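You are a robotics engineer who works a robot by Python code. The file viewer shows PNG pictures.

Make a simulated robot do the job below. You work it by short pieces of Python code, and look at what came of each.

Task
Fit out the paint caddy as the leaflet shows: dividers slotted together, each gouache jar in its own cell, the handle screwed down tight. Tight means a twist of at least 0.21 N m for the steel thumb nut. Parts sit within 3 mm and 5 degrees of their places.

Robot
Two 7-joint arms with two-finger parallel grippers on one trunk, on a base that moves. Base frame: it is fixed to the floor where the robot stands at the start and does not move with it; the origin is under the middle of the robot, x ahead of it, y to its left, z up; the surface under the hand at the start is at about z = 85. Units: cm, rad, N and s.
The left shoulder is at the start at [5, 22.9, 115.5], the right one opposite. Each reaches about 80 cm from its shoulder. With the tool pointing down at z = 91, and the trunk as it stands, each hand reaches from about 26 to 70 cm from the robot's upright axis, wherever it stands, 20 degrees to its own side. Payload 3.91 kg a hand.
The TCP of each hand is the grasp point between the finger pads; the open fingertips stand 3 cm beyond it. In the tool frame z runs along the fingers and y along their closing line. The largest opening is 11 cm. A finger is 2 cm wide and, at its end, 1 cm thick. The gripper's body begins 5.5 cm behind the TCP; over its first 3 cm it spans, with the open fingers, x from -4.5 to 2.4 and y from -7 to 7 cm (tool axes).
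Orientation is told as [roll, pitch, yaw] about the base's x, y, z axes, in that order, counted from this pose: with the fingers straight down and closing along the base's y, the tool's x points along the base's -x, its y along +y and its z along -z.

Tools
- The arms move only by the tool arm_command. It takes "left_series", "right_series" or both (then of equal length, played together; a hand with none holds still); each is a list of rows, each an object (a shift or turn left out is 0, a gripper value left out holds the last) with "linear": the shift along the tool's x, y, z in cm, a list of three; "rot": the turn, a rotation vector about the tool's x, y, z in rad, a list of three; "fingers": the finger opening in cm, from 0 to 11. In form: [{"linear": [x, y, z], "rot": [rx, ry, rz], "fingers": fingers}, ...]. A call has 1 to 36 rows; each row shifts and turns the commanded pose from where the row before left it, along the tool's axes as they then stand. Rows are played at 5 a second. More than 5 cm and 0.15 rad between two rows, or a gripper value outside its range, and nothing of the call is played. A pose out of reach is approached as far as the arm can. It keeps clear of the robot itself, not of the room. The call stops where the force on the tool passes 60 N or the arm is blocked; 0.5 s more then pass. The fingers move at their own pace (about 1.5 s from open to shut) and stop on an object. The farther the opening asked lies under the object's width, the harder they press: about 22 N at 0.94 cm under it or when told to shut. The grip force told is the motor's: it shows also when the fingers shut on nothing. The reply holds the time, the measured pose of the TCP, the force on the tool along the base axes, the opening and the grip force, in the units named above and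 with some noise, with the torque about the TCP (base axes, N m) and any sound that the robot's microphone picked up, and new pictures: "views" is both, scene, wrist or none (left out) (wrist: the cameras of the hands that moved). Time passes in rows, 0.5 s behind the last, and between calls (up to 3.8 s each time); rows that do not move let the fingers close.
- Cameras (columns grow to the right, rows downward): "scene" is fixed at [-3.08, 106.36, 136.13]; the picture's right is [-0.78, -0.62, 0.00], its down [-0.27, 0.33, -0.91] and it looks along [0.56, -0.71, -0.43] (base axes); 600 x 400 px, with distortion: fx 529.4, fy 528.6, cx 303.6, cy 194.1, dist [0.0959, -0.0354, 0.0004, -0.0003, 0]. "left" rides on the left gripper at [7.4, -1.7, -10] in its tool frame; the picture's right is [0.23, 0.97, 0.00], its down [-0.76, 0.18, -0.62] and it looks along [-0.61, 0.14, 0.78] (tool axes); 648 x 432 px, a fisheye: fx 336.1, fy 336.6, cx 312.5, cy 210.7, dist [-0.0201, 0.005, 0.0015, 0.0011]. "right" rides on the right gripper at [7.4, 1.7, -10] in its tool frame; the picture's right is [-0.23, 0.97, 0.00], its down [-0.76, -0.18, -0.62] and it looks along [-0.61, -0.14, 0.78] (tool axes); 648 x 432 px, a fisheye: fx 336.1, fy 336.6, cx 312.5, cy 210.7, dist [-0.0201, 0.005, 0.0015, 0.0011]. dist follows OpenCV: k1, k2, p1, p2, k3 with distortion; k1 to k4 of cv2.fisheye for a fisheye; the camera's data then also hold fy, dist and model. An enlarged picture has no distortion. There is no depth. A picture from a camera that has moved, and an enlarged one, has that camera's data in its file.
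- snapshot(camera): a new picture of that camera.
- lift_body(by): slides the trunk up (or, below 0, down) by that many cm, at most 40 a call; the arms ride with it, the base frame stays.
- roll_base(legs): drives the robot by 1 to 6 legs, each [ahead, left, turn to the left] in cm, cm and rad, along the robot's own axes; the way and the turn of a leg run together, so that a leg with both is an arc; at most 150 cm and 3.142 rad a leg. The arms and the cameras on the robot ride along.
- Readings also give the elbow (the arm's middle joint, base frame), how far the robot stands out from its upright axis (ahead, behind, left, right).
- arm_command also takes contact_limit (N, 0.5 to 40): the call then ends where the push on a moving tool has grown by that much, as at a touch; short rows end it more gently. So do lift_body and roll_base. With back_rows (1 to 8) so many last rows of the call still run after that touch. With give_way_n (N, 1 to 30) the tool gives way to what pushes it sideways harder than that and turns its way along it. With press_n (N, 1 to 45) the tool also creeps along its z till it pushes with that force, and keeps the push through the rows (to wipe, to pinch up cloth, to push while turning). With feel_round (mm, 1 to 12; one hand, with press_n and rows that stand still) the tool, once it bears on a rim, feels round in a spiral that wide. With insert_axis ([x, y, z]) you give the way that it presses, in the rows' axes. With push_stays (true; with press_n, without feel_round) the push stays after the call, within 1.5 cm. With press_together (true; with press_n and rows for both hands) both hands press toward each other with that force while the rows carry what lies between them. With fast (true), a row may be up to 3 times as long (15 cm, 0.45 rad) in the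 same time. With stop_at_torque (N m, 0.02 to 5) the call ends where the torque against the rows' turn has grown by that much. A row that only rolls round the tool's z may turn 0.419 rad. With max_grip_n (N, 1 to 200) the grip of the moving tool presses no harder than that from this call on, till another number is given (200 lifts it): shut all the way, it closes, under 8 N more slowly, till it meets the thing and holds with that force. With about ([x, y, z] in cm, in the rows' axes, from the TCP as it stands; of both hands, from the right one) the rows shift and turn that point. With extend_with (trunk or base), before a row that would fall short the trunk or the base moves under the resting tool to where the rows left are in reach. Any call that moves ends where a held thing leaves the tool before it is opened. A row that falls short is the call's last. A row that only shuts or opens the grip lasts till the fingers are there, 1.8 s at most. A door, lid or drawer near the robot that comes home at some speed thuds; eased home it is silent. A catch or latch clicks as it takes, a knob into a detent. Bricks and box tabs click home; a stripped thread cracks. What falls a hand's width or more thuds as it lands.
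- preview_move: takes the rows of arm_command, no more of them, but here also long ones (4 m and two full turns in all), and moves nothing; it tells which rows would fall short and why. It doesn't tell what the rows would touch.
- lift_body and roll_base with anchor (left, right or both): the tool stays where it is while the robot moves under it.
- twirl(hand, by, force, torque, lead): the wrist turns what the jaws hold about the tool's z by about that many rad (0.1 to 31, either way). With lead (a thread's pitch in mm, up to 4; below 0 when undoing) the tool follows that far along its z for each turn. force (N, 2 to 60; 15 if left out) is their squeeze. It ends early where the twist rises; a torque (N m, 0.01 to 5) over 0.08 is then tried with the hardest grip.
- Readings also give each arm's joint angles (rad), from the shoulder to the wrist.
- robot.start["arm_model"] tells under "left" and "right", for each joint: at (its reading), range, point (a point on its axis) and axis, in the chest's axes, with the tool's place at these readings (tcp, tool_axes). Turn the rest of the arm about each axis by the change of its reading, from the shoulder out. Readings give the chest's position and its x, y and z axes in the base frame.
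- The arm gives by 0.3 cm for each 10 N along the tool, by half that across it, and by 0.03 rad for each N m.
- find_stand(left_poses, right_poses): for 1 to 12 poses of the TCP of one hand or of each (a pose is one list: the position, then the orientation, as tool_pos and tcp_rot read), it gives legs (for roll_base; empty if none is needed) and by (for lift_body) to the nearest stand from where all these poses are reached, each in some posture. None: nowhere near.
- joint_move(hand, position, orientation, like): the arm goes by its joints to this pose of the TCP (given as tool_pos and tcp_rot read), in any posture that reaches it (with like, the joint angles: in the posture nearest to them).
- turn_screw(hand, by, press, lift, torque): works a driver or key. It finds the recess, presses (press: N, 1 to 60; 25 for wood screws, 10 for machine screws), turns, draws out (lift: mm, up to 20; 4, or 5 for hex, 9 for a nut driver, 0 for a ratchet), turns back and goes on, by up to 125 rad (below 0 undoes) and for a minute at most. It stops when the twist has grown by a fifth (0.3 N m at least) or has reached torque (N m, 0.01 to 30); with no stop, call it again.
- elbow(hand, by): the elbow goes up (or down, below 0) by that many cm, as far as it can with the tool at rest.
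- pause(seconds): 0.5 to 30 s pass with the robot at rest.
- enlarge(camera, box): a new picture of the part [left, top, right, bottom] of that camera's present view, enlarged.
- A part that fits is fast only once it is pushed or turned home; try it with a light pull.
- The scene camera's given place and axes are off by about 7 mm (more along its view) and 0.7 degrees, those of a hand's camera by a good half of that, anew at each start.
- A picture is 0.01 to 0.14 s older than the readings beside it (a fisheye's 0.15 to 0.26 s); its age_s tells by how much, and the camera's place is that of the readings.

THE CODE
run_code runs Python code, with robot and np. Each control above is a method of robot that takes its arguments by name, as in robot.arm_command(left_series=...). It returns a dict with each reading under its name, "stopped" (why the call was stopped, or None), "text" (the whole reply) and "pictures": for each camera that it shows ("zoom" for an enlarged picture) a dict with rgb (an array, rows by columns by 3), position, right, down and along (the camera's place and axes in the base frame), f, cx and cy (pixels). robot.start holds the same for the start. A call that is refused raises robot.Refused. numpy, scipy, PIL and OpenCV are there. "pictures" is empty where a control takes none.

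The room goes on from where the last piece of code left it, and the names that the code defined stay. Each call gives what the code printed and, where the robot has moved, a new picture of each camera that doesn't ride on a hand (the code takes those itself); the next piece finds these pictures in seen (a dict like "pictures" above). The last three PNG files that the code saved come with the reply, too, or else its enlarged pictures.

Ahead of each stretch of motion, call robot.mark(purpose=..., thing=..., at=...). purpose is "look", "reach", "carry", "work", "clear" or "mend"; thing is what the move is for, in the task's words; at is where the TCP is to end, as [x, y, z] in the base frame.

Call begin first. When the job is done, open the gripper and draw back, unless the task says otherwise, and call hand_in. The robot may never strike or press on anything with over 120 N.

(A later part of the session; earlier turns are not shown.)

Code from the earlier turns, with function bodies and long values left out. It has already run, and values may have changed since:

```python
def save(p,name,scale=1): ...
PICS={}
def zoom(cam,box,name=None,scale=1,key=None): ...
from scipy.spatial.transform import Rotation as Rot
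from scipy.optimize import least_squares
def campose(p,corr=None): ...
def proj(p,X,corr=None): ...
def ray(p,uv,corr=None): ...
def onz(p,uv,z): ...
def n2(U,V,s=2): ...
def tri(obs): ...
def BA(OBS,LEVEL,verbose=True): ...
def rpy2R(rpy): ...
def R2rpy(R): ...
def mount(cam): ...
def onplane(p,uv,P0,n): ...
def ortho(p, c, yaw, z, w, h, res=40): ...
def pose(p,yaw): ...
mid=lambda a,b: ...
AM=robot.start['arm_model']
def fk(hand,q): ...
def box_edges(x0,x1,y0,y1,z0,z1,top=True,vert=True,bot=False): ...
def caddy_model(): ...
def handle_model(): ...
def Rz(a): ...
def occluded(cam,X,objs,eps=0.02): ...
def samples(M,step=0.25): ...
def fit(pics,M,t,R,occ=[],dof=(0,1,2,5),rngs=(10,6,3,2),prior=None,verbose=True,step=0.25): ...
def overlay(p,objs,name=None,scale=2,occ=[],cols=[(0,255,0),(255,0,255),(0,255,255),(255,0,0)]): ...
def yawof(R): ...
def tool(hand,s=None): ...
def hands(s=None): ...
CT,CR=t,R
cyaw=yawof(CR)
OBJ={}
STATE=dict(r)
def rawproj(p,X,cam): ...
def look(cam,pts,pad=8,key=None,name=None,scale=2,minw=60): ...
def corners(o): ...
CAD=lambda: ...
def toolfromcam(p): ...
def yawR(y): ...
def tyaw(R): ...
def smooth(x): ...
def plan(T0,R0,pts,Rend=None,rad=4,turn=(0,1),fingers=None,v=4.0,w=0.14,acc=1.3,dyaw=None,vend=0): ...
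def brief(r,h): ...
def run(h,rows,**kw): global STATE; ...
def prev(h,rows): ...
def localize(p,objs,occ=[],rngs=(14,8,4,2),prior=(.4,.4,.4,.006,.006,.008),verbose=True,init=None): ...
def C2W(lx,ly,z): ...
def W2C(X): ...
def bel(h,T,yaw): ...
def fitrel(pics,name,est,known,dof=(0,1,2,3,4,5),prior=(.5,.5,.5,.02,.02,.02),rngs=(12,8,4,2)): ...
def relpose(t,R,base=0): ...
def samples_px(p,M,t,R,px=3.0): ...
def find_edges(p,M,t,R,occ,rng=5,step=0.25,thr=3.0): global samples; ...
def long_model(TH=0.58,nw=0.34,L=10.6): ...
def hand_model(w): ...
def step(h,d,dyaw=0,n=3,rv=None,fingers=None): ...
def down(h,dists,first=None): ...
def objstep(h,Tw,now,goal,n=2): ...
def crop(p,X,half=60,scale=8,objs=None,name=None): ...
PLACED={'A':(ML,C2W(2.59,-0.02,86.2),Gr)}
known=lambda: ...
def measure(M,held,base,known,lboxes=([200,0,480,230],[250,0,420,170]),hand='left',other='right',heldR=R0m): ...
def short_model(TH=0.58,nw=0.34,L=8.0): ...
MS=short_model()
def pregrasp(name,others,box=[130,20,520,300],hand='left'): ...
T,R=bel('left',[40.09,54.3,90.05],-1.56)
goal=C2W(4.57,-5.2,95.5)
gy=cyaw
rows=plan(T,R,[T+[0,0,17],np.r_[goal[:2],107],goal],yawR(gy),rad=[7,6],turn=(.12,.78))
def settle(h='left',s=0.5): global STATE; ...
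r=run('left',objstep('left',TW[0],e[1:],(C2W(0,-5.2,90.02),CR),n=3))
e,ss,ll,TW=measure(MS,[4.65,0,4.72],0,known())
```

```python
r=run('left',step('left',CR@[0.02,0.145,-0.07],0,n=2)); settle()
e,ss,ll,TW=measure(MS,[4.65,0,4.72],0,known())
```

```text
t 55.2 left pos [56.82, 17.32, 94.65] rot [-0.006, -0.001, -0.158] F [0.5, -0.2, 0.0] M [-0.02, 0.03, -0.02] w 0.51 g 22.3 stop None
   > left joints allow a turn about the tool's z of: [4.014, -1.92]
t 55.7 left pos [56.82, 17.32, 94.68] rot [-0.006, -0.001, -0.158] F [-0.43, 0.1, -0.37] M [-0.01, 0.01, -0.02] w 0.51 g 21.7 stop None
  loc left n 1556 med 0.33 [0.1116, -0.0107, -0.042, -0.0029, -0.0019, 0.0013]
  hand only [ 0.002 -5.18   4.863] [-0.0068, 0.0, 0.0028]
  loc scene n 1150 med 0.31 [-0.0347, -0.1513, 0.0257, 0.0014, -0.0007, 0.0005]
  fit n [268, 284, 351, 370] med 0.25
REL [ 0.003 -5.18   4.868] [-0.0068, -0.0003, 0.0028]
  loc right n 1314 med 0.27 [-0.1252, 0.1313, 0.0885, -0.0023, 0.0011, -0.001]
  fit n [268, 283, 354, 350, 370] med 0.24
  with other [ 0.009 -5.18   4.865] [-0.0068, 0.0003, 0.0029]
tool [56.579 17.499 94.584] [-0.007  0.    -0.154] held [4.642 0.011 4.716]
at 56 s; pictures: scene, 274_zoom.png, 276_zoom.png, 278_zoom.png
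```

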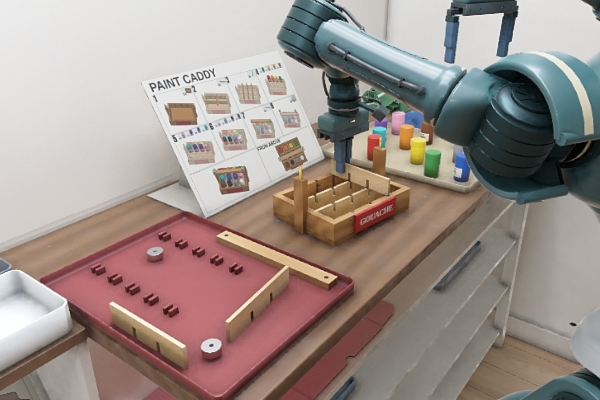

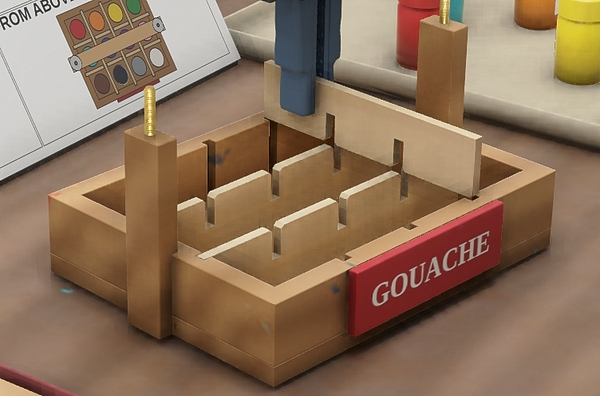

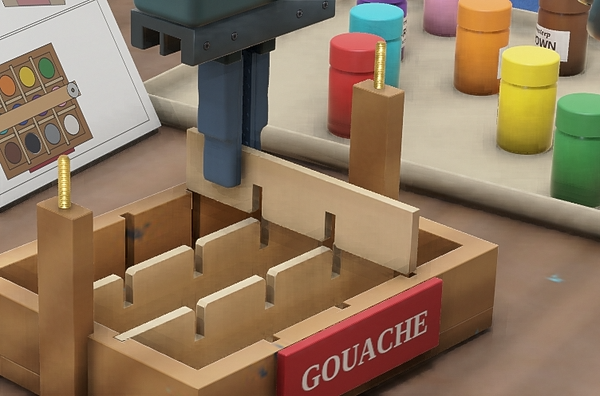

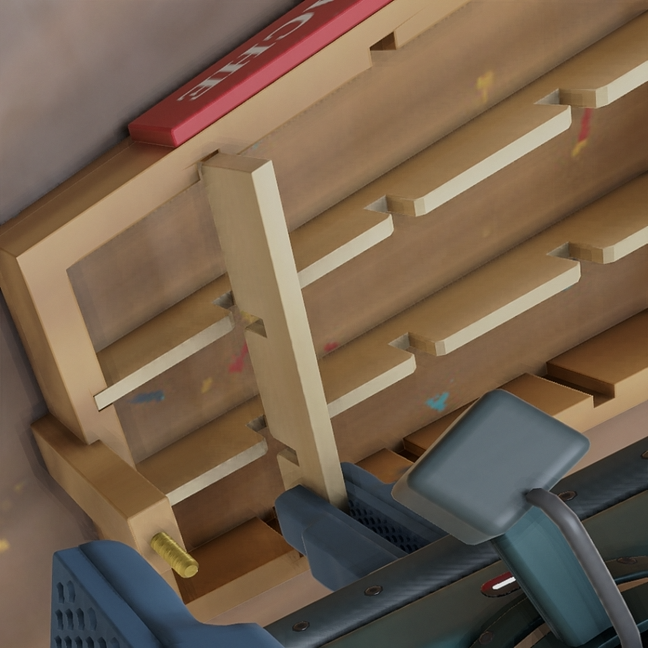

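```python
robot.mark(purpose='work',thing='short divider',at=C2W(4.64,-5.2,90.9).tolist())
r=run('left',down('left',[.08]*3+[.12,.15,.2],step('left',CR@[0,-0.02,-0.05],n=1)),contact_limit=3); settle()
e,ss,ll,TW=measure(MS,[4.65,0,4.72],0,known())
save(ss[1],'a.png',1.5)
```

```text
t 57.6 left pos [56.73, 17.35, 93.86] rot [-0.004, -0.003, -0.159] F [0.0, 0.1, -0.4] M [-0.01, 0.01, 0.02] w 0.51 g 22.0 stop None
   > left joints allow a turn about the tool's z of: [4.014, -1.92]
t 58.1 left pos [56.73, 17.36, 93.86] rot [-0.006, -0.001, -0.158] F [-0.25, -0.19, -0.31] M [-0.02, 0.02, -0.01] w 0.51 g 22.1 stop None
  loc left n 1518 med 0.32 [0.1393, -0.039, -0.0941, -0.0024, -0.0003, 0.001]
  hand only [-0.007 -5.21   4.142] [-0.0061, 0.0001, 0.0024]
  loc scene n 1169 med 0.31 [-0.0331, -0.1839, 0.069, 0.0018, -0.0005, 0.0007]
  fit n [244, 266, 349, 371] med 0.27
REL [-0.006 -5.208  4.126] [-0.0061, -0.0001, 0.0023]
  loc right n 1268 med 0.25 [-0.1315, 0.0806, 0.0568, -0.0013, 0.0008, -0.0005]
  fit n [242, 265, 327, 349, 371] med 0.25
  with other [ 0.004 -5.208  4.123] [-0.0061, 0.0001, 0.0028]
tool [56.567 17.464 93.863] [-0.006  0.    -0.154] held [4.644 0.014 4.736]
at 58 s; pictures: scene, a.png
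```

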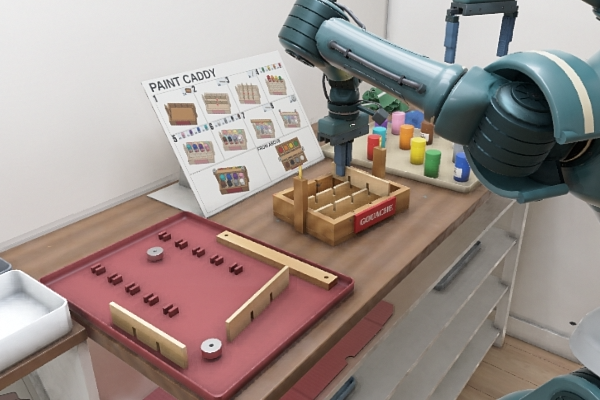

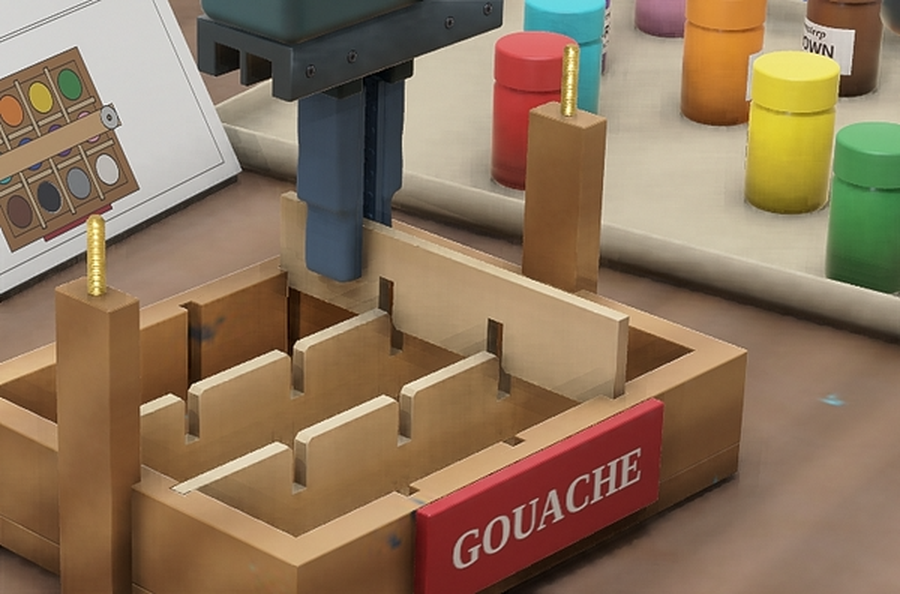

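```python
r=run('left',down('left',[.4,.4,.25,.25,.3,.4,.4,.2,.15,.1,.1,.1,.1,.1]),contact_limit=7); settle()
e,ss,ll,TW=measure(MS,[4.65,0,4.72],0,known(),other=None)
save(ss[0],'a.png',1.5)
```

```text
t 59.3 left pos [56.68, 17.36, 92.57] rot [-0.008, -0.002, -0.157] F [0.3, -2.2, 0.9] M [-0.07, 0.0, -0.04] w 0.51 g 22.1 stop None
   > left hand out of reach, approached as far as the arm can: row 5 (row 5: joint 1, 2 at its end (1 is at the shoulder); short by 0.4 cm and 0.0 rad)
   > left joints allow a turn about the tool's z of: [4.014, -1.92]
t 59.8 left pos [56.68, 17.36, 92.57] rot [-0.008, -0.002, -0.157] F [0.07, -3.11, 0.99] M [-0.06, -0.03, -0.02] w 0.51 g 22.1 stop None
  loc left n 1510 med 0.32 [0.073, -0.1356, -0.0793, 0.0011, -0.0007, -0.0002]
  hand only [-0.026 -5.178  2.928] [-0.0087, -0.002, 0.0007]
  loc scene n 1225 med 0.31 [-0.0355, -0.152, 0.0103, 0.0012, -0.0007, 0.0006]
  fit n [185, 198, 346, 363] med 0.27
REL [-0.031 -5.179  2.935] [-0.0087, -0.0014, 0.0007]
tool [56.548 17.505 92.658] [-0.009 -0.002 -0.155] held [4.654 0.016 4.713]
at 60 s; pictures: scene, a.png
```

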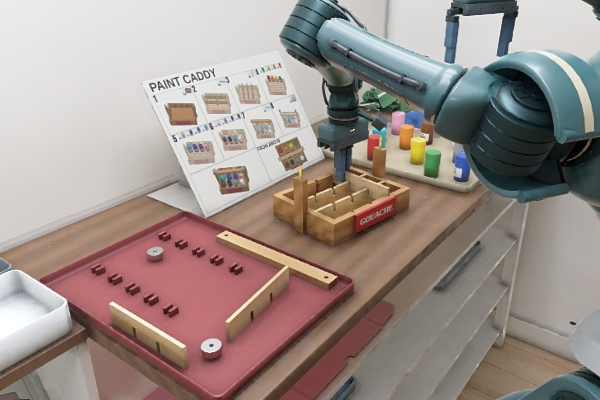

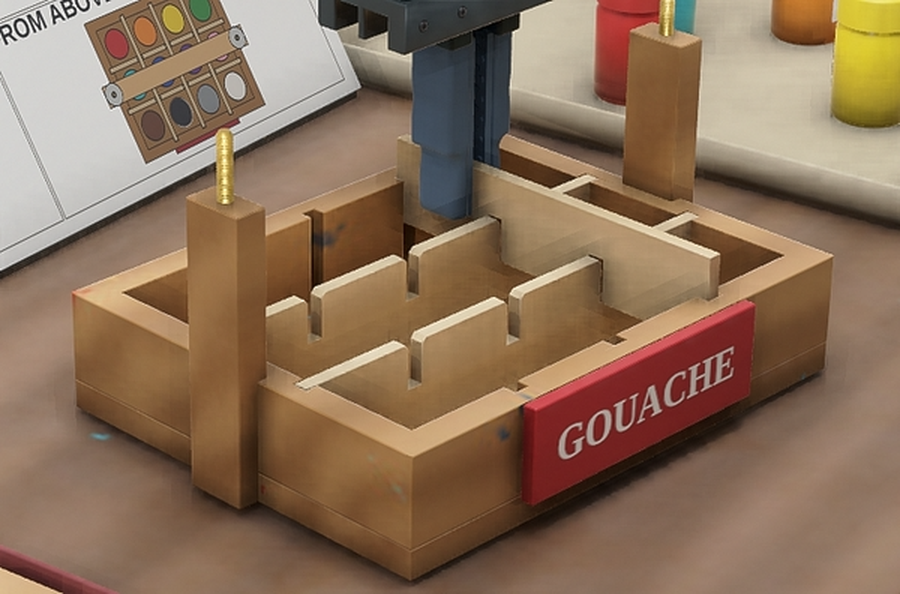

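```python
print(STATE['left_joint angles'],STATE['left_elbow'],STATE['chest position'])
prev('left',down('left',[.3]*7))
def chest(s=None):
    s=s or STATE; return np.array(s['chest position']),np.array(s['chest axes'])
def ik(hand,T,R,q0,ch=None,wreg=1e-3,margin=0.03,qpref=None):
    c,A=ch or chest(); Tl=A@(np.array(T)-c); Rl=A@R; rg=np.array(AM[hand]['range']); q0=np.clip(q0,rg[:,0]+margin+1e-3,rg[:,1]-margin-1e-3)
    qp=q0 if qpref is None else np.array(qpref)
    def f(q):
        p,Rr,_=fk(hand,q); return np.r_[p-Tl,30*Rot.from_matrix(Rr@Rl.T).as_rotvec(),wreg*(q-qp)]
    s=least_squares(f,q0,bounds=(rg[:,0]+margin,rg[:,1]-margin)); return s.x,np.linalg.norm(s.fun[:6]),A.T@fk(hand,s.x)[2][3]+c
q=np.array(STATE['left_joint angles']); c,A=chest(); print(A.T@fk('left',q)[0]+c)
for nm,T,y in [('here',C2W(4.64,-5.2,90.8),cyaw),('studR',C2W(0,-11.6,100.3),0),('studR',C2W(0,-11.6,100.3),-1.5),('mid',C2W(0,0,90.8),cyaw),('handle',C2W(0,0,99),cyaw-np.pi/2)]:
    print(nm,ik('left',T,yawR(y),q))
```

```text
[-1.168, 2.559, 0.805, 1.501, 1.991, -1.086, 1.051] [45.55, 42.18, 124.47] [-0.0, 23.89, 115.53]
7 rows; left hand would fall short: row 3, 6 (row 3: joint 1, 2 at its end (1 is at the shoulder); short by 0.5 cm and 0.0 rad; another posture of the arm reaches the last pose; with extend_with the robot looks for a place from which the rows are in reach)
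[56.72  17.43  92.695]
here (array([-1.122,  2.536,  0.719,  1.585,  1.99 , -0.992,  1.07 ]), np.float64(2.00351195419601), array([ 45.156,  43.291, 125.567]))
studR (array([-1.122,  2.536,  1.077,  1.658,  1.923, -1.293,  1.444]), np.float64(2.027651668140221), array([ 44.96 ,  42.984, 126.178]))
studR (array([-1.122,  2.536,  1.077,  1.658,  1.923, -1.293, -0.056]), np.float64(2.028546294672615), array([ 44.96 ,  42.984, 126.178]))
mid (array([-1.078,  2.397,  0.694,  1.783,  1.86 , -1.006,  1.163]), np.float64(3.1766955575947065e-08), array([ 44.57 ,  47.68 , 125.371]))
handle (array([-1.014,  2.294,  0.907,  1.797,  1.882, -1.282, -0.418]), np.float64(7.570080169268988e-08), array([ 43.478,  50.763, 125.961]))
at 60 s; pictures: scene
```

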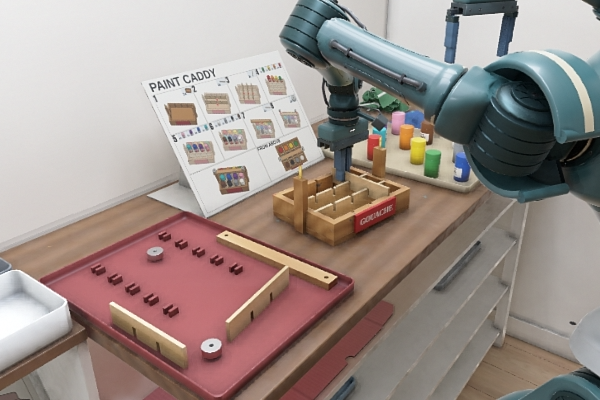

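```python
r=robot.lift_body(by=-1.8,contact_limit=7); STATE=dict(r); brief(r,'left'); settle()
print(STATE['chest position'],STATE['left_joint angles'])
e,ss,ll,TW=measure(MS,[4.65,0,4.72],0,known(),other=None)
save(ss[0],'a.png',2)
```

```text
t 61.7 left pos [56.69, 17.41, 90.94] rot [-0.01, -0.002, -0.157] F [1.5, -4.1, 1.7] M [-0.07, -0.02, -0.03] w 0.51 g 22.4 stop None
t 62.2 left pos [56.69, 17.41, 90.93] rot [-0.01, -0.002, -0.157] F [1.33, -4.85, 2.78] M [0.0, -0.02, -0.03] w 0.51 g 22.0 stop None
[0.01, 23.75, 113.99] [-1.164, 2.564, 0.792, 1.503, 2.0, -1.075, 1.049]
  loc left n 1468 med 0.37 [0.1072, -0.1444, -0.0335, 0.0019, -0.0005, 0.0016]
  hand only [-0.02  -5.19   1.177] [-0.009, -0.0036, 0.0001]
  loc scene n 1247 med 0.33 [-0.0252, -0.1461, 0.003, 0.001, -0.0007, 0.0005]
  fit n [132, 142, 312, 317] med 0.16
REL [-0.059 -5.198  1.231] [-0.009, 0.0069, 0.0017]
tool [56.556 17.488 90.915] [-0.009 -0.004 -0.154] held [4.7   0.017 4.666]
at 62 s; pictures: scene, a.png
```

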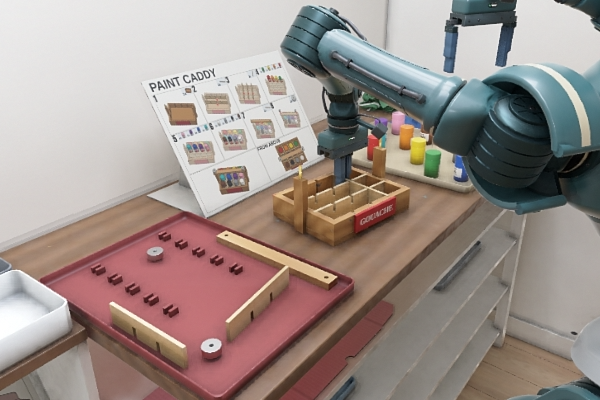

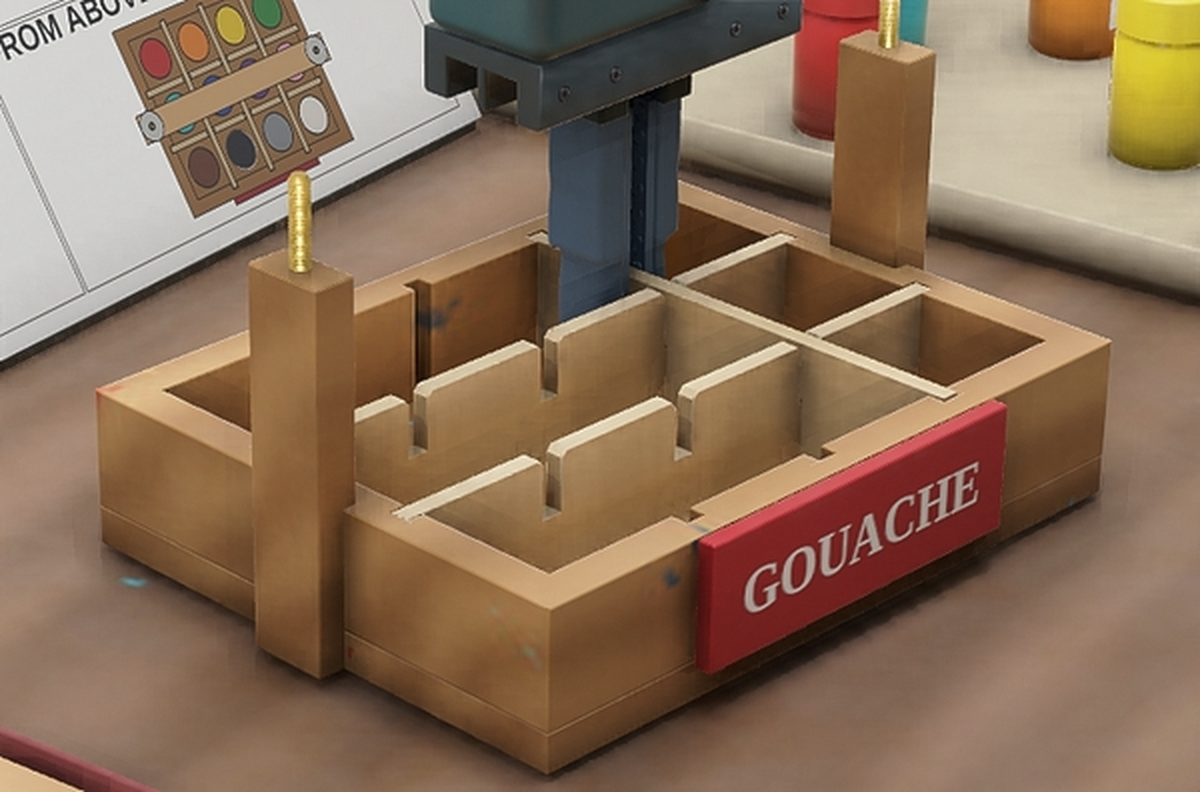

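```python
PLACED['C']=(MS,C2W(-0.02,-5.2,86.2),CR)
robot.mark(purpose='clear',thing='short divider',at=(TW[0]+[0,0,3]).tolist())
r=run('left',[{'fingers':2.8}])
T,R=bel('left',TW[0],tyaw(TW[1]))
g=np.r_[(OBJ['D'][1]-4.6*OBJ['D'][2][:,0])[:2],90.05]; gy=yawof(OBJ['D'][2])-np.pi
rows=plan(T,R,[np.r_[T[:2],105],np.r_[g[:2],102.5],g+[0.15,-0.05,0]],yawR(gy),rad=[5,6],turn=(.14,.8))
prev('left',rows)
robot.mark(purpose='reach',thing='short divider',at=g.tolist())
r=run('left',rows); settle(); print(g,gy,STATE['left_elbow'],STATE['left_joint angles'])
TW=pregrasp('D',[OBJ[k] for k in 'H'])
look('scene',corners(CAD()),name='b.png',scale=1.5);
```

```text
t 63.5 left pos [56.67, 17.42, 90.91] rot [-0.01, -0.002, -0.157] F [-0.33, -0.63, 0.27] M [0.0, 0.0, 0.02] w 2.81 g 0.1 stop None
   > left joints allow a turn about the tool's z of: [4.014, -1.92]
19 rows; every row is in reach
t 67.8 left pos [44.92, 54.04, 90.0] rot [0.005, 0.003, -1.431] F [0.5, -0.5, -1.1] M [0.01, 0.0, 0.01] w 2.81 g 0.0 stop None
   > left joints allow a turn about the tool's z of: [2.269, -3.84]
t 68.3 left pos [44.9, 54.04, 90.02] rot [0.005, 0.001, -1.429] F [0.01, -0.15, -0.03] M [0.05, 0.0, 0.01] w 2.81 g 0.1 stop None
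[44.363 54.004 90.05 ] -1.4239918656533654 [19.89, 70.24, 103.87] [-0.901, 1.016, 0.993, 2.169, 1.295, -1.766, -0.789]
  loc left n 617 med 0.14 [-0.1785, 0.1696, -0.3614, -0.0146, 0.0024, -0.0029]
tool in world [44.663 54.357 90.   ] [ 0.001 -0.012 -1.428]
D in tool [ 4.352 -0.373  4.757] yaw diff 3.1457615754582746
at 68 s; pictures: scene, a.png, b.png
```

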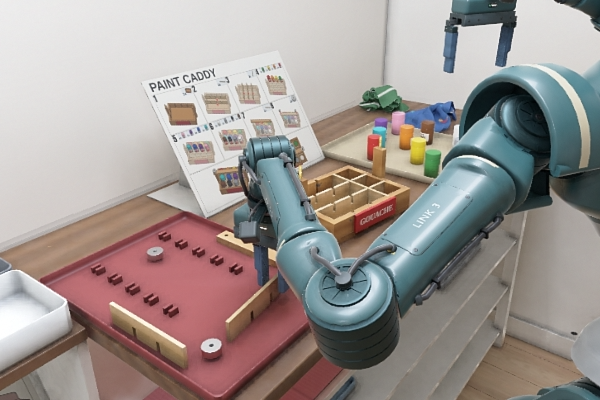

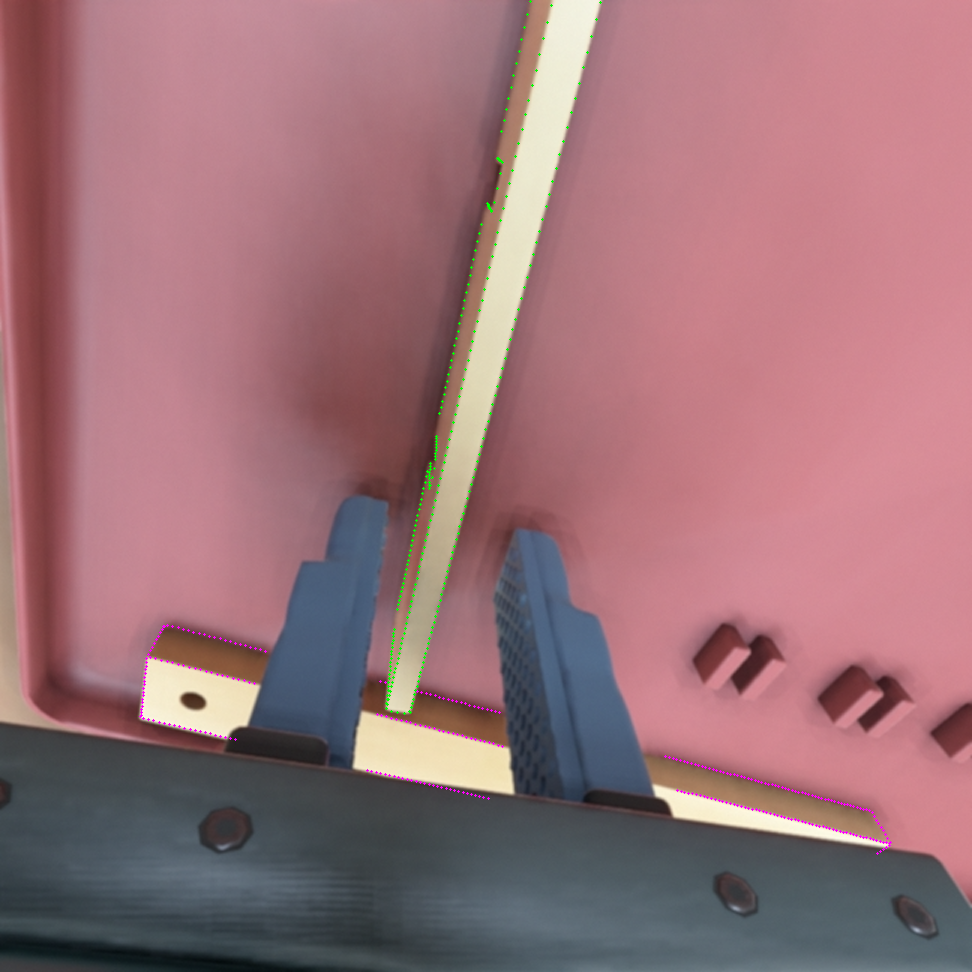

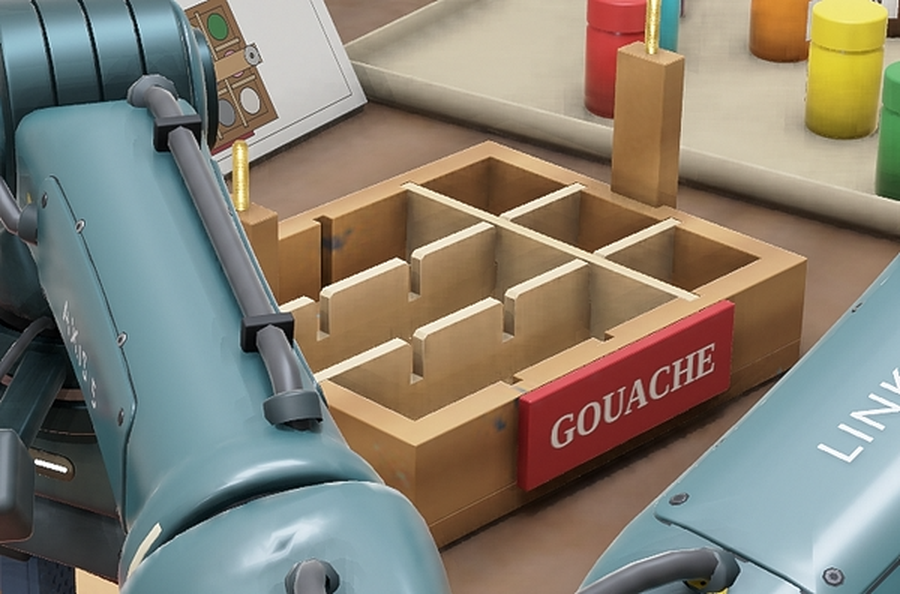

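```python
T,R=tool('left')
rows=step('left',R@[-0.2,-0.36,-0.05],0.004,n=2,fingers=1.6)+[{'fingers':0.0}]
r=run('left',rows)
T,R=bel('left',np.r_[g[:2],90.05],gy)
goal=C2W(4.57,5.2,95.35); gy=cyaw
rows=plan(T,R,[T+[0,0,16.5],np.r_[goal[:2],106.5],goal],yawR(gy),rad=[7,5],turn=(.12,.75))
prev('left',rows)
robot.mark(purpose='carry',thing='short divider',at=goal.tolist())
r=run('left',rows); settle(); print(r['left_joint angles'],r['left_elbow'],goal,gy)
del OBJ['D']
e,ss,ll,TW=measure(MS,[4.6,0,4.8],0,known())
overlay(ss[0],[e]+known(),'a.png'); overlay(ll[0],[e]+known(),'b.png',1.5); overlay(ss[2],[e]+known(),'c.png',1.5);
```

```text
t 69.8 left pos [44.61, 53.81, 90.16] rot [0.005, 0.004, -1.423] F [0.6, -0.3, -0.4] M [0.0, 0.02, 0.0] w 0.5 g 21.8 stop None
   > left joints allow a turn about the tool's z of: [2.269, -3.84]
18 rows; every row is in reach
t 72.0 left pos [47.6, 47.8, 106.56] rot [0.003, 0.005, -0.908] F [-0.2, 0.5, 0.6] M [0.01, 0.02, -0.03] w 0.01 g 17.0 stop stopped in row 9 (left hand): the held thing left the tool; the commanded pose is now the measured one
   > left joints allow a turn about the tool's z of: [2.967, -2.967]
   > stopped in row 9 (left hand): the held thing left the tool; the commanded pose is now the measured one
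t 72.5 left pos [47.6, 47.81, 106.55] rot [0.004, 0.005, -0.909] F [0.22, 0.24, -0.25] M [0.0, 0.01, 0.0] w 0.01 g 17.7 stop None
[-1.103, 1.456, 1.566, 2.07, 1.751, -2.0, 0.04] [30.51, 68.49, 113.03] [58.119 27.728 95.35 ] -0.15674023943970405
  loc left n 309 med 0.19 [-0.144, -0.0047, -0.1837, -0.0047, 0.0004, -0.001]
  hand only [-12.611  26.77   16.81 ] [0.0016, 0.0018, -0.7476]
  loc scene n 278 med 0.82 [-0.1447, 0.0635, -0.0558, 0.0042, -0.0084, -0.0043]
  fit n [42, 43, 38, 38] med 0.86
REL [-12.145  26.51   15.911] [0.0043, 0.0085, -0.7437]
  loc right n 101 med 0.18 [0.0208, 0.1879, -0.0507, -0.0019, 0.0026, 0.003]
  fit n [43, 42, 33, 37] med 0.67
  with other [-12.155  26.52   15.939] [0.0035, 0.0065, -0.7426]
tool [ 47.414  48.021 106.6  ] [ 0.001  0.002 -0.906] held [4.165 0.122 5.698]
at 72 s; pictures: scene, a.png, b.png, c.png
```

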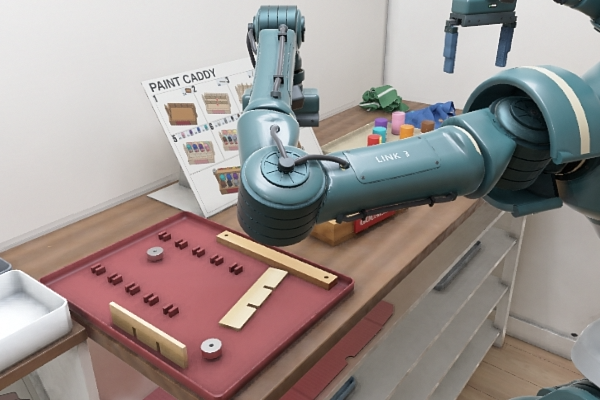

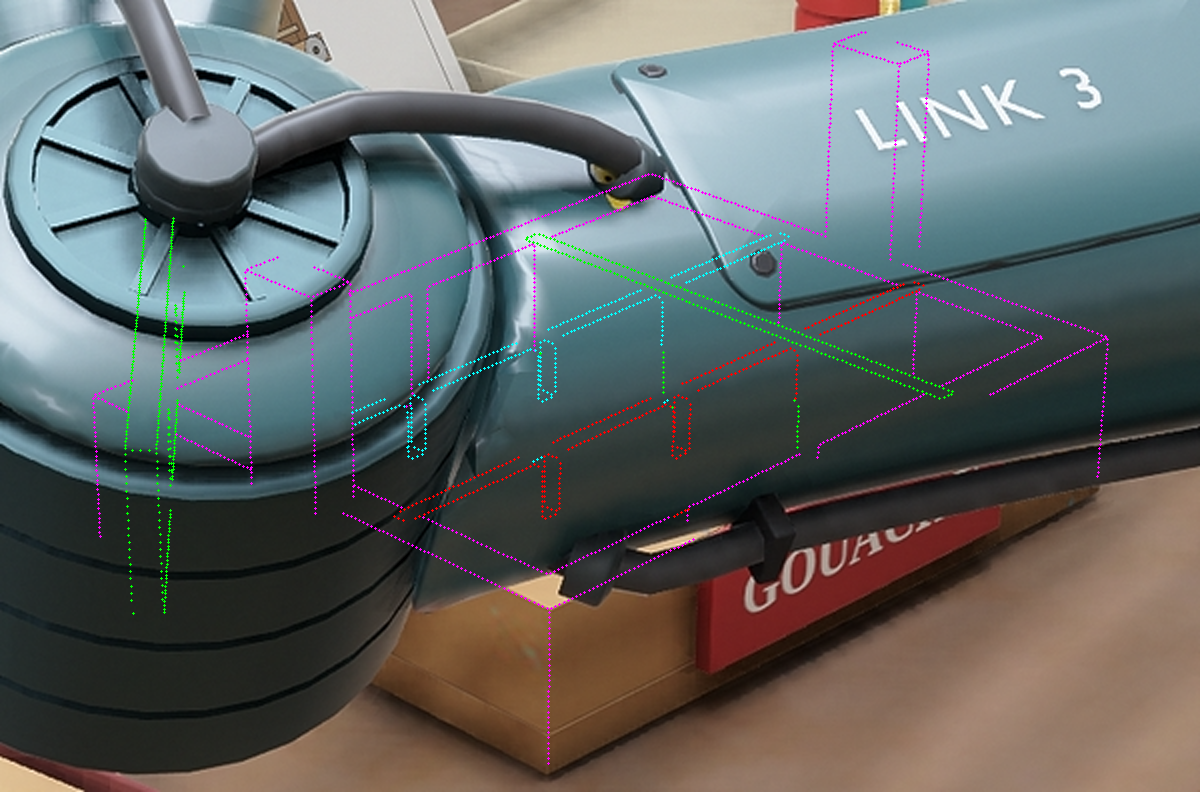

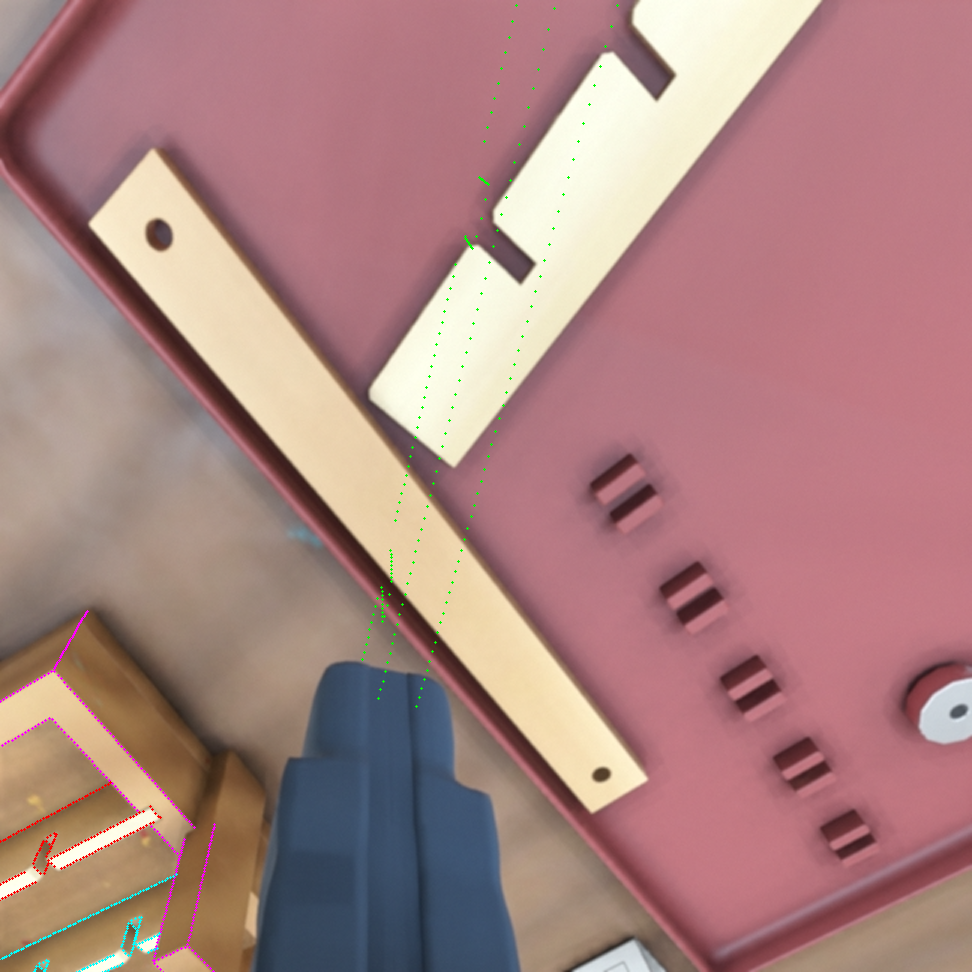

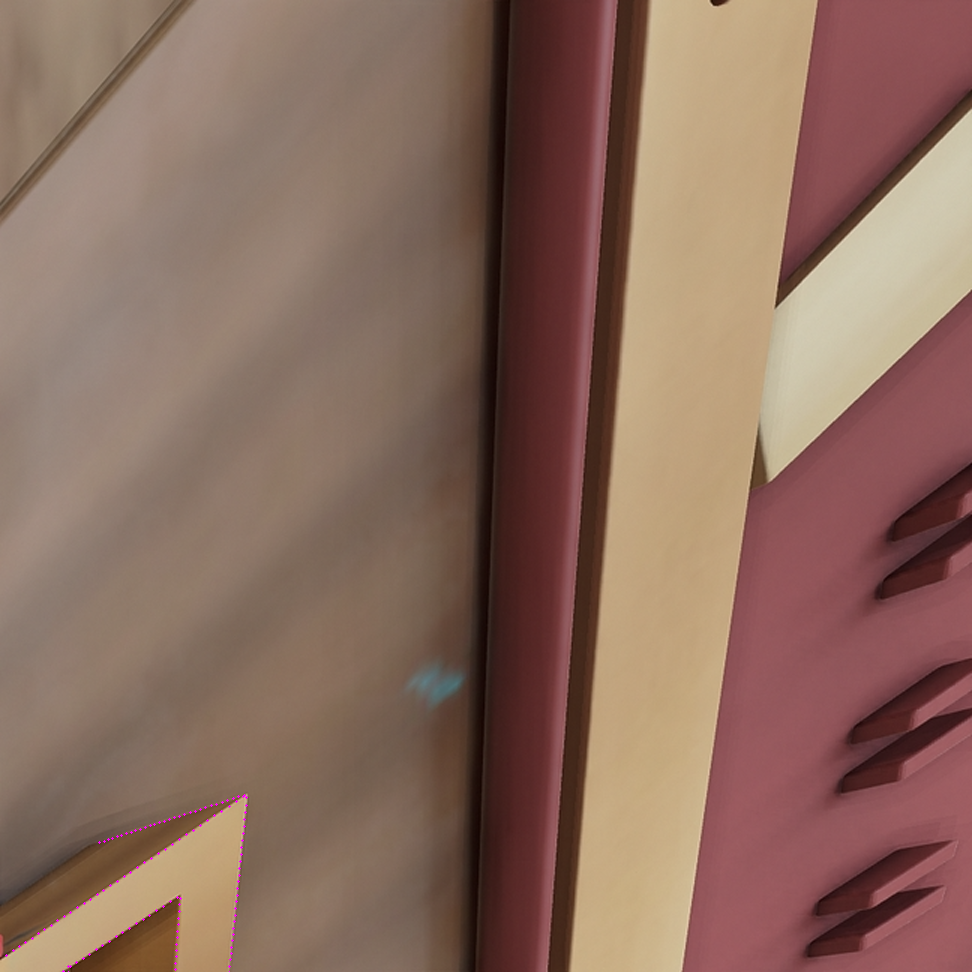

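```python
print([l for l in r['text'].split('\n') if 'sound' in l.lower()])
a=zoom('left',[150,0,500,250]); a['hands']=hands()
localize(a,[OBJ['H']]+known(),rngs=(10,6,3,2))
s=zoom('scene',[100,245,330,400]); s['hands']=hands(); PICS['Dflat']=s
c0=[onz(ll[0],n2(*u,1.5),85.77) for u in [(454,467),(368,395),(657,99),(521,284)]]; print(c0)
d=c0[2]-c0[3]; d[2]=0; d/=np.linalg.norm(d); up=np.cross(d,[0,0,1]); up*=np.sign(up[0])
Rd=np.stack([d,np.cross(up,d),up],1); t=c0[0]+8*d-3.6*up; t[2]=85.48
t,Rd=fit([a,s],MS,t,Rd,occ=[OBJ['H']],dof=(0,2,4),rngs=(10,6,3,2)); OBJ['D']=(MS,t,Rd); print(t,Rd,np.arctan2(Rd[1,0],Rd[0,0]))
overlay(a,[OBJ['D'],OBJ['H'],OBJ['E']],'a.png',1.5); overlay(s,[OBJ['D'],OBJ['H'],OBJ['E']],'b.png')
print('rim',tri([('L0t',n2(1100,470)),('St',n2(586,776))]),onz(PICS['L0t'],n2(1020,585),86.4),onz(PICS['St'],n2(300,590),86.4))
```

```text
[]
  loc left n 734 med 0.27 [-0.0991, 0.0954, -0.1278, -0.006, 0.0019, -0.0017]
[array([50.085, 49.191, 85.77 ]), array([46.675, 48.408, 85.77 ]), array([45.932, 58.749, 85.77 ]), array([47.179, 53.699, 85.77 ])]
  fit n [319, 240] med 0.16
[44.729 56.15  85.48 ] [[-0.235  0.     0.972]
 [ 0.972  0.     0.235]
 [ 0.     1.     0.   ]] 1.8084074779081198
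rim (array([35.491, 75.063, 86.65 ]), [array([-0. ,  0.6]), array([0.6, 0.4])]) [39.89  75.439 86.4  ] [49.625 75.13  86.4  ]
at 72 s; pictures: a.png, b.png
```

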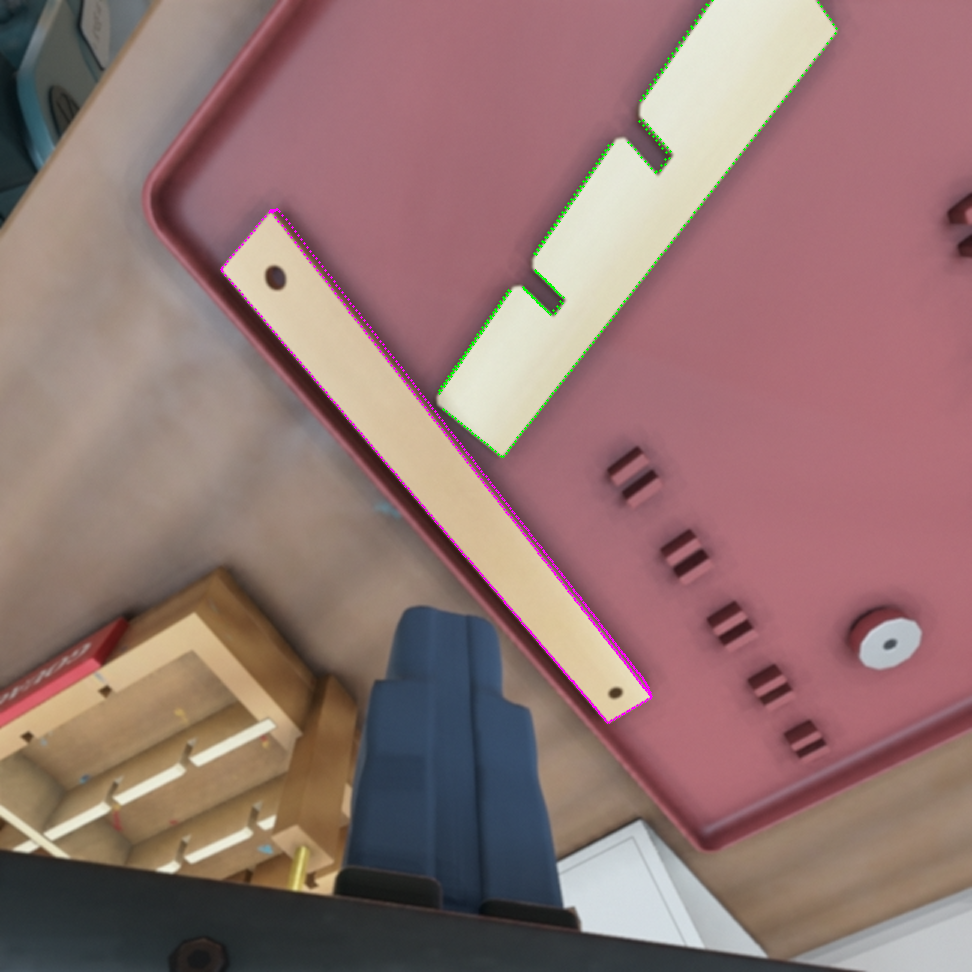

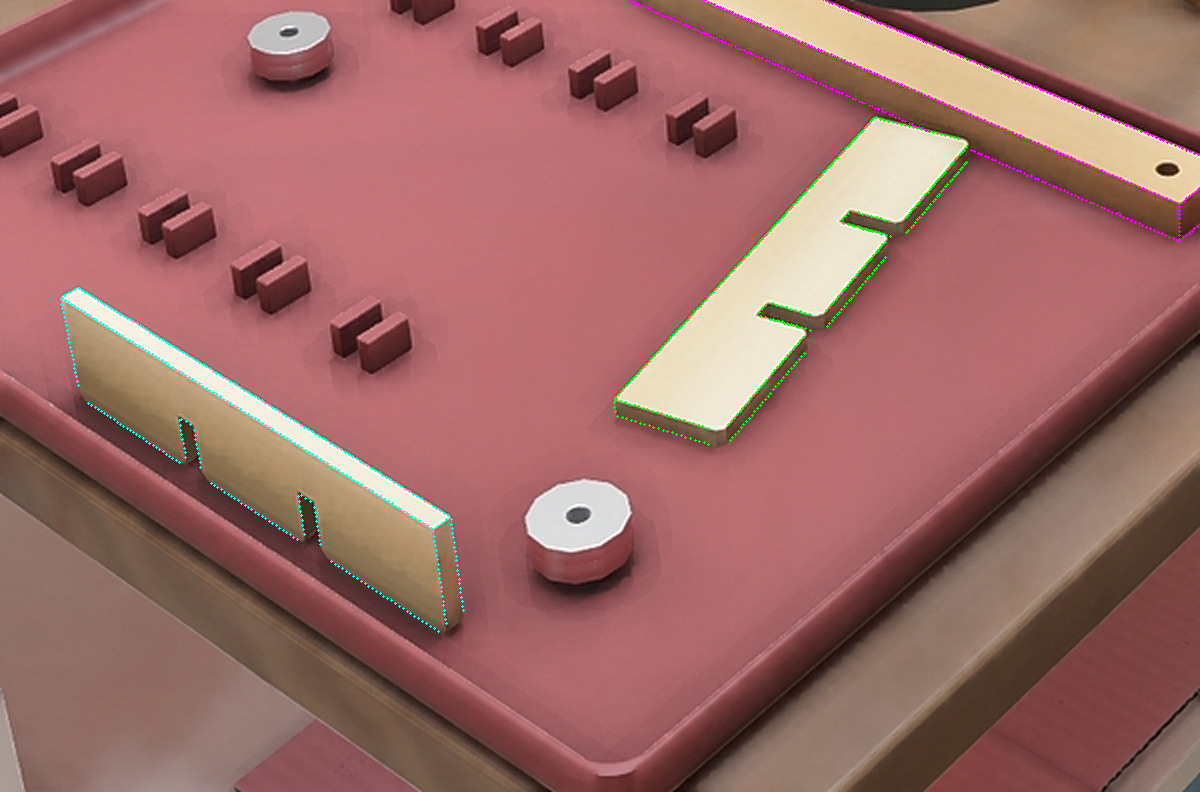

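```python
Tw,Rw=toolfromcam(a); T,R=bel('left',Tw,tyaw(Rw))
g=np.r_[OBJ['E'][1][:2],90.1]; gy=yawof(OBJ['E'][2])
rows=plan(T,R,[np.r_[g[:2],100],g+[0,-0.15,0]],yawR(gy),rad=[6],turn=(0,.75),fingers=[(0,2.6)])
prev('left',rows)
robot.mark(purpose='reach',thing='short divider',at=g.tolist())
r=run('left',rows); settle(); print(g,gy,STATE['left_elbow'],STATE['left_joint angles'])
def pregrasp(name,others,box=[130,20,520,300],hand='left'):
    a=zoom(hand,box); a['hands']=hands()
    localize(a,[OBJ[name]]+others,rngs=(16,10,6,3,2),prior=(.4,.4,.3,.001,.001,.008))
    overlay(a,[OBJ[name]]+others,'a.png',1.5)
    Tw,Rw=toolfromcam(a); print('tool in world',Tw,R2rpy(Rw)); print(name,'in tool',Rw.T@(OBJ[name][1]-Tw),'yaw diff',yawof(OBJ[name][2])-tyaw(Rw)); return Tw,Rw
TW=pregrasp('E',[OBJ[k] for k in 'D'])
look('scene',np.vstack([corners(OBJ['E']),g]),name='b.png',scale=1.5);
```

```text
13 rows; every row is in reach
t 75.5 left pos [51.62, 72.85, 90.08] rot [0.0, 0.0, 0.008] F [-1.2, -0.9, 1.1] M [0.0, 0.0, -0.03] w 2.58 g 0.0 stop None
   > left joints allow a turn about the tool's z of: [2.967, -3.142]
t 76.0 left pos [51.64, 72.86, 90.09] rot [-0.001, 0.0, 0.008] F [-0.43, -0.13, 1.26] M [0.01, 0.02, -0.02] w 2.59 g 0.1 stop None
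[51.32  73.389 90.1  ] 0.00959472304347783 [21.75, 70.33, 105.4] [-0.922, 1.094, 1.154, 1.461, 1.269, -1.709, -0.01]
  loc left n 499 med 0.22 [-0.148, 0.0984, -0.0909, -0.0034, 0.0, 0.0004]
tool in world [51.245 73.076 89.95 ] [-0.003  0.     0.01 ]
E in tool [-0.08   0.326  4.768] yaw diff -0.0007478672016980759
at 76 s; pictures: scene, a.png, b.png
```

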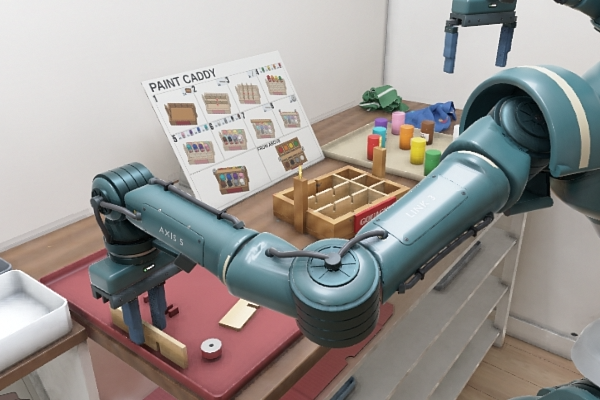

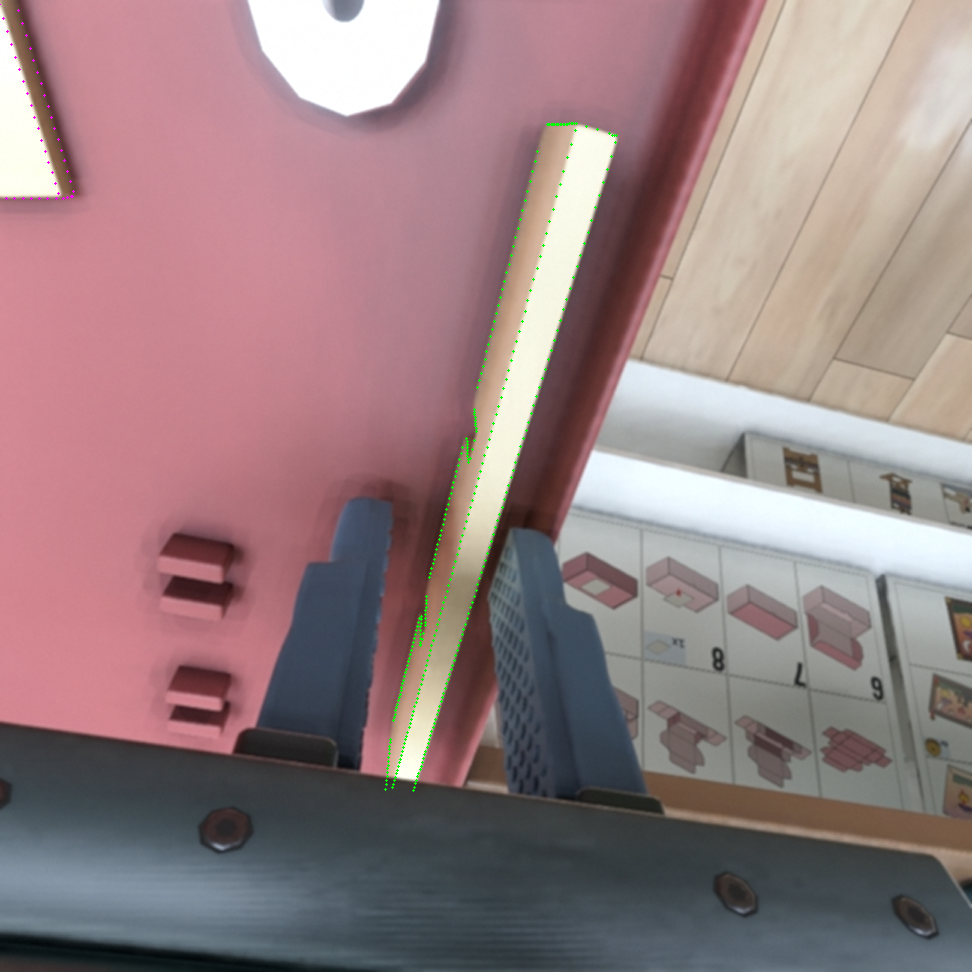

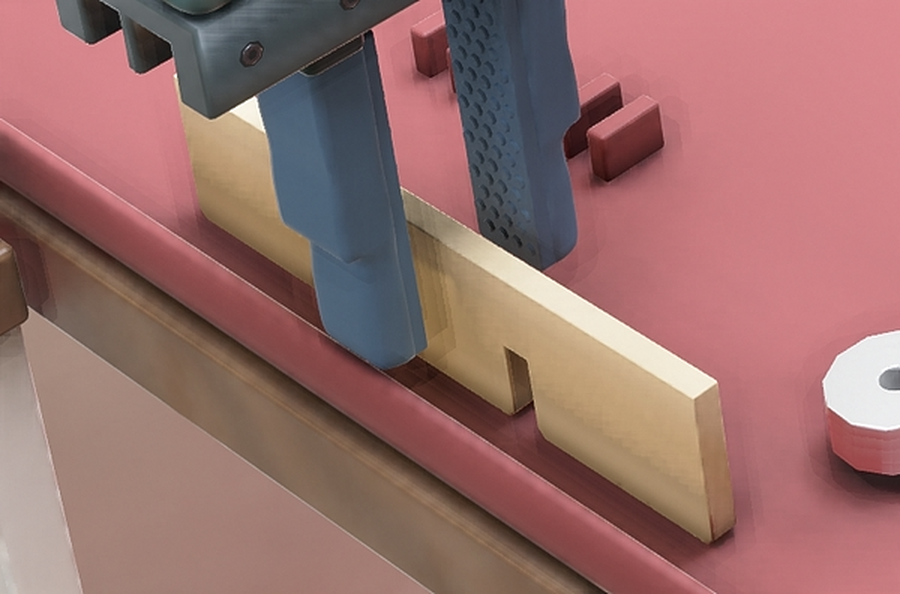

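```python
rows=step('left',[0.05,0.31,0.0],0,n=2,fingers=1.5)+[{'fingers':0.0},{}]
r=run('left',rows)
T,R=bel('left',np.r_[g[:2],89.95],0.01)
goal=C2W(0,0,95.25); gy=cyaw
rows=plan(T,R,[T+[0,0,15.5],np.r_[goal[:2],106],goal],yawR(gy),rad=[9,5],turn=(.12,.75),acc=0.8)
prev('left',rows)
robot.mark(purpose='carry',thing='short divider',at=goal.tolist())
r=run('left',rows); settle(); print(r['left_joint angles'],r['left_elbow'],goal,gy)
del OBJ['E']
if r['stopped'] is None:
    e,ss,ll,TW=measure(MS,[0,0,4.77],0,known())
    overlay(ss[0],[e]+known(),'a.png'); overlay(ll[0],[e]+known(),'b.png',1.5); overlay(ss[2],[e]+known(),'c.png',1.5);
```

```text
t 77.5 left pos [51.63, 73.33, 90.0] rot [-0.001, 0.0, 0.008] F [0.35, -0.3, 0.15] M [-0.03, 0.0, 0.04] w 0.51 g 22.3 stop None
   > left joints allow a turn about the tool's z of: [2.967, -3.142]
23 rows; left hand would fall short: row 7 (row 7: joint 1, 6 at its end (1 is at the shoulder); short by 1.1 cm and 0.0 rad; another posture of the arm reaches the last pose; with extend_with the robot looks for a place from which the rows are in reach)
t 79.4 left pos [51.76, 68.21, 104.34] rot [-0.001, -0.006, -0.016] F [0.8, -0.2, 0.6] M [-0.02, 0.03, 0.01] w 0.51 g 22.1 stop None
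   > left hand out of reach, approached as far as the arm can: row 7 (row 7: joint 1, 6 at its end (1 is at the shoulder); short by 1.1 cm and 0.0 rad)
   > left joints allow a turn about the tool's z of: [3.142, -2.793]
t 79.9 left pos [51.62, 68.21, 104.48] rot [-0.001, -0.006, -0.016] F [-0.14, 0.06, 0.22] M [-0.01, 0.02, -0.02] w 0.51 g 22.3 stop None
[-1.147, 1.244, 1.62, 1.574, 1.426, -2.014, 0.152] [24.74, 71.04, 110.74] [52.794 23.305 95.25 ] -0.15674023943970405
  loc left n 0 med 0.0 [0.0, 0.0, 0.0, 0.0, 0.0, 0.0]
  hand only [-8.222 44.343 14.738] [-0.0009, -0.0045, 0.1456]
  loc scene n 560 med 0.4 [0.0052, -0.1463, -0.3311, -0.0017, -0.0007, 0.0006]
  fit n [129, 241, 342, 375] med 0.29
REL [-8.222 44.352 14.656] [-0.0008, -0.0053, 0.1452]
  loc right n 103 med 0.11 [-0.0047, 0.1246, -0.0668, -0.0013, 0.0021, 0.002]
  fit n [129, 241, 342, 375] med 0.29
  with other [-8.222 44.352 14.656] [-0.0008, -0.0053, 0.1452]
tool [ 51.499  68.39  104.509] [-0.001 -0.004 -0.011] held [-0.076  0.014  4.852]
at 80 s; pictures: scene, a.png, b.png, c.png
```

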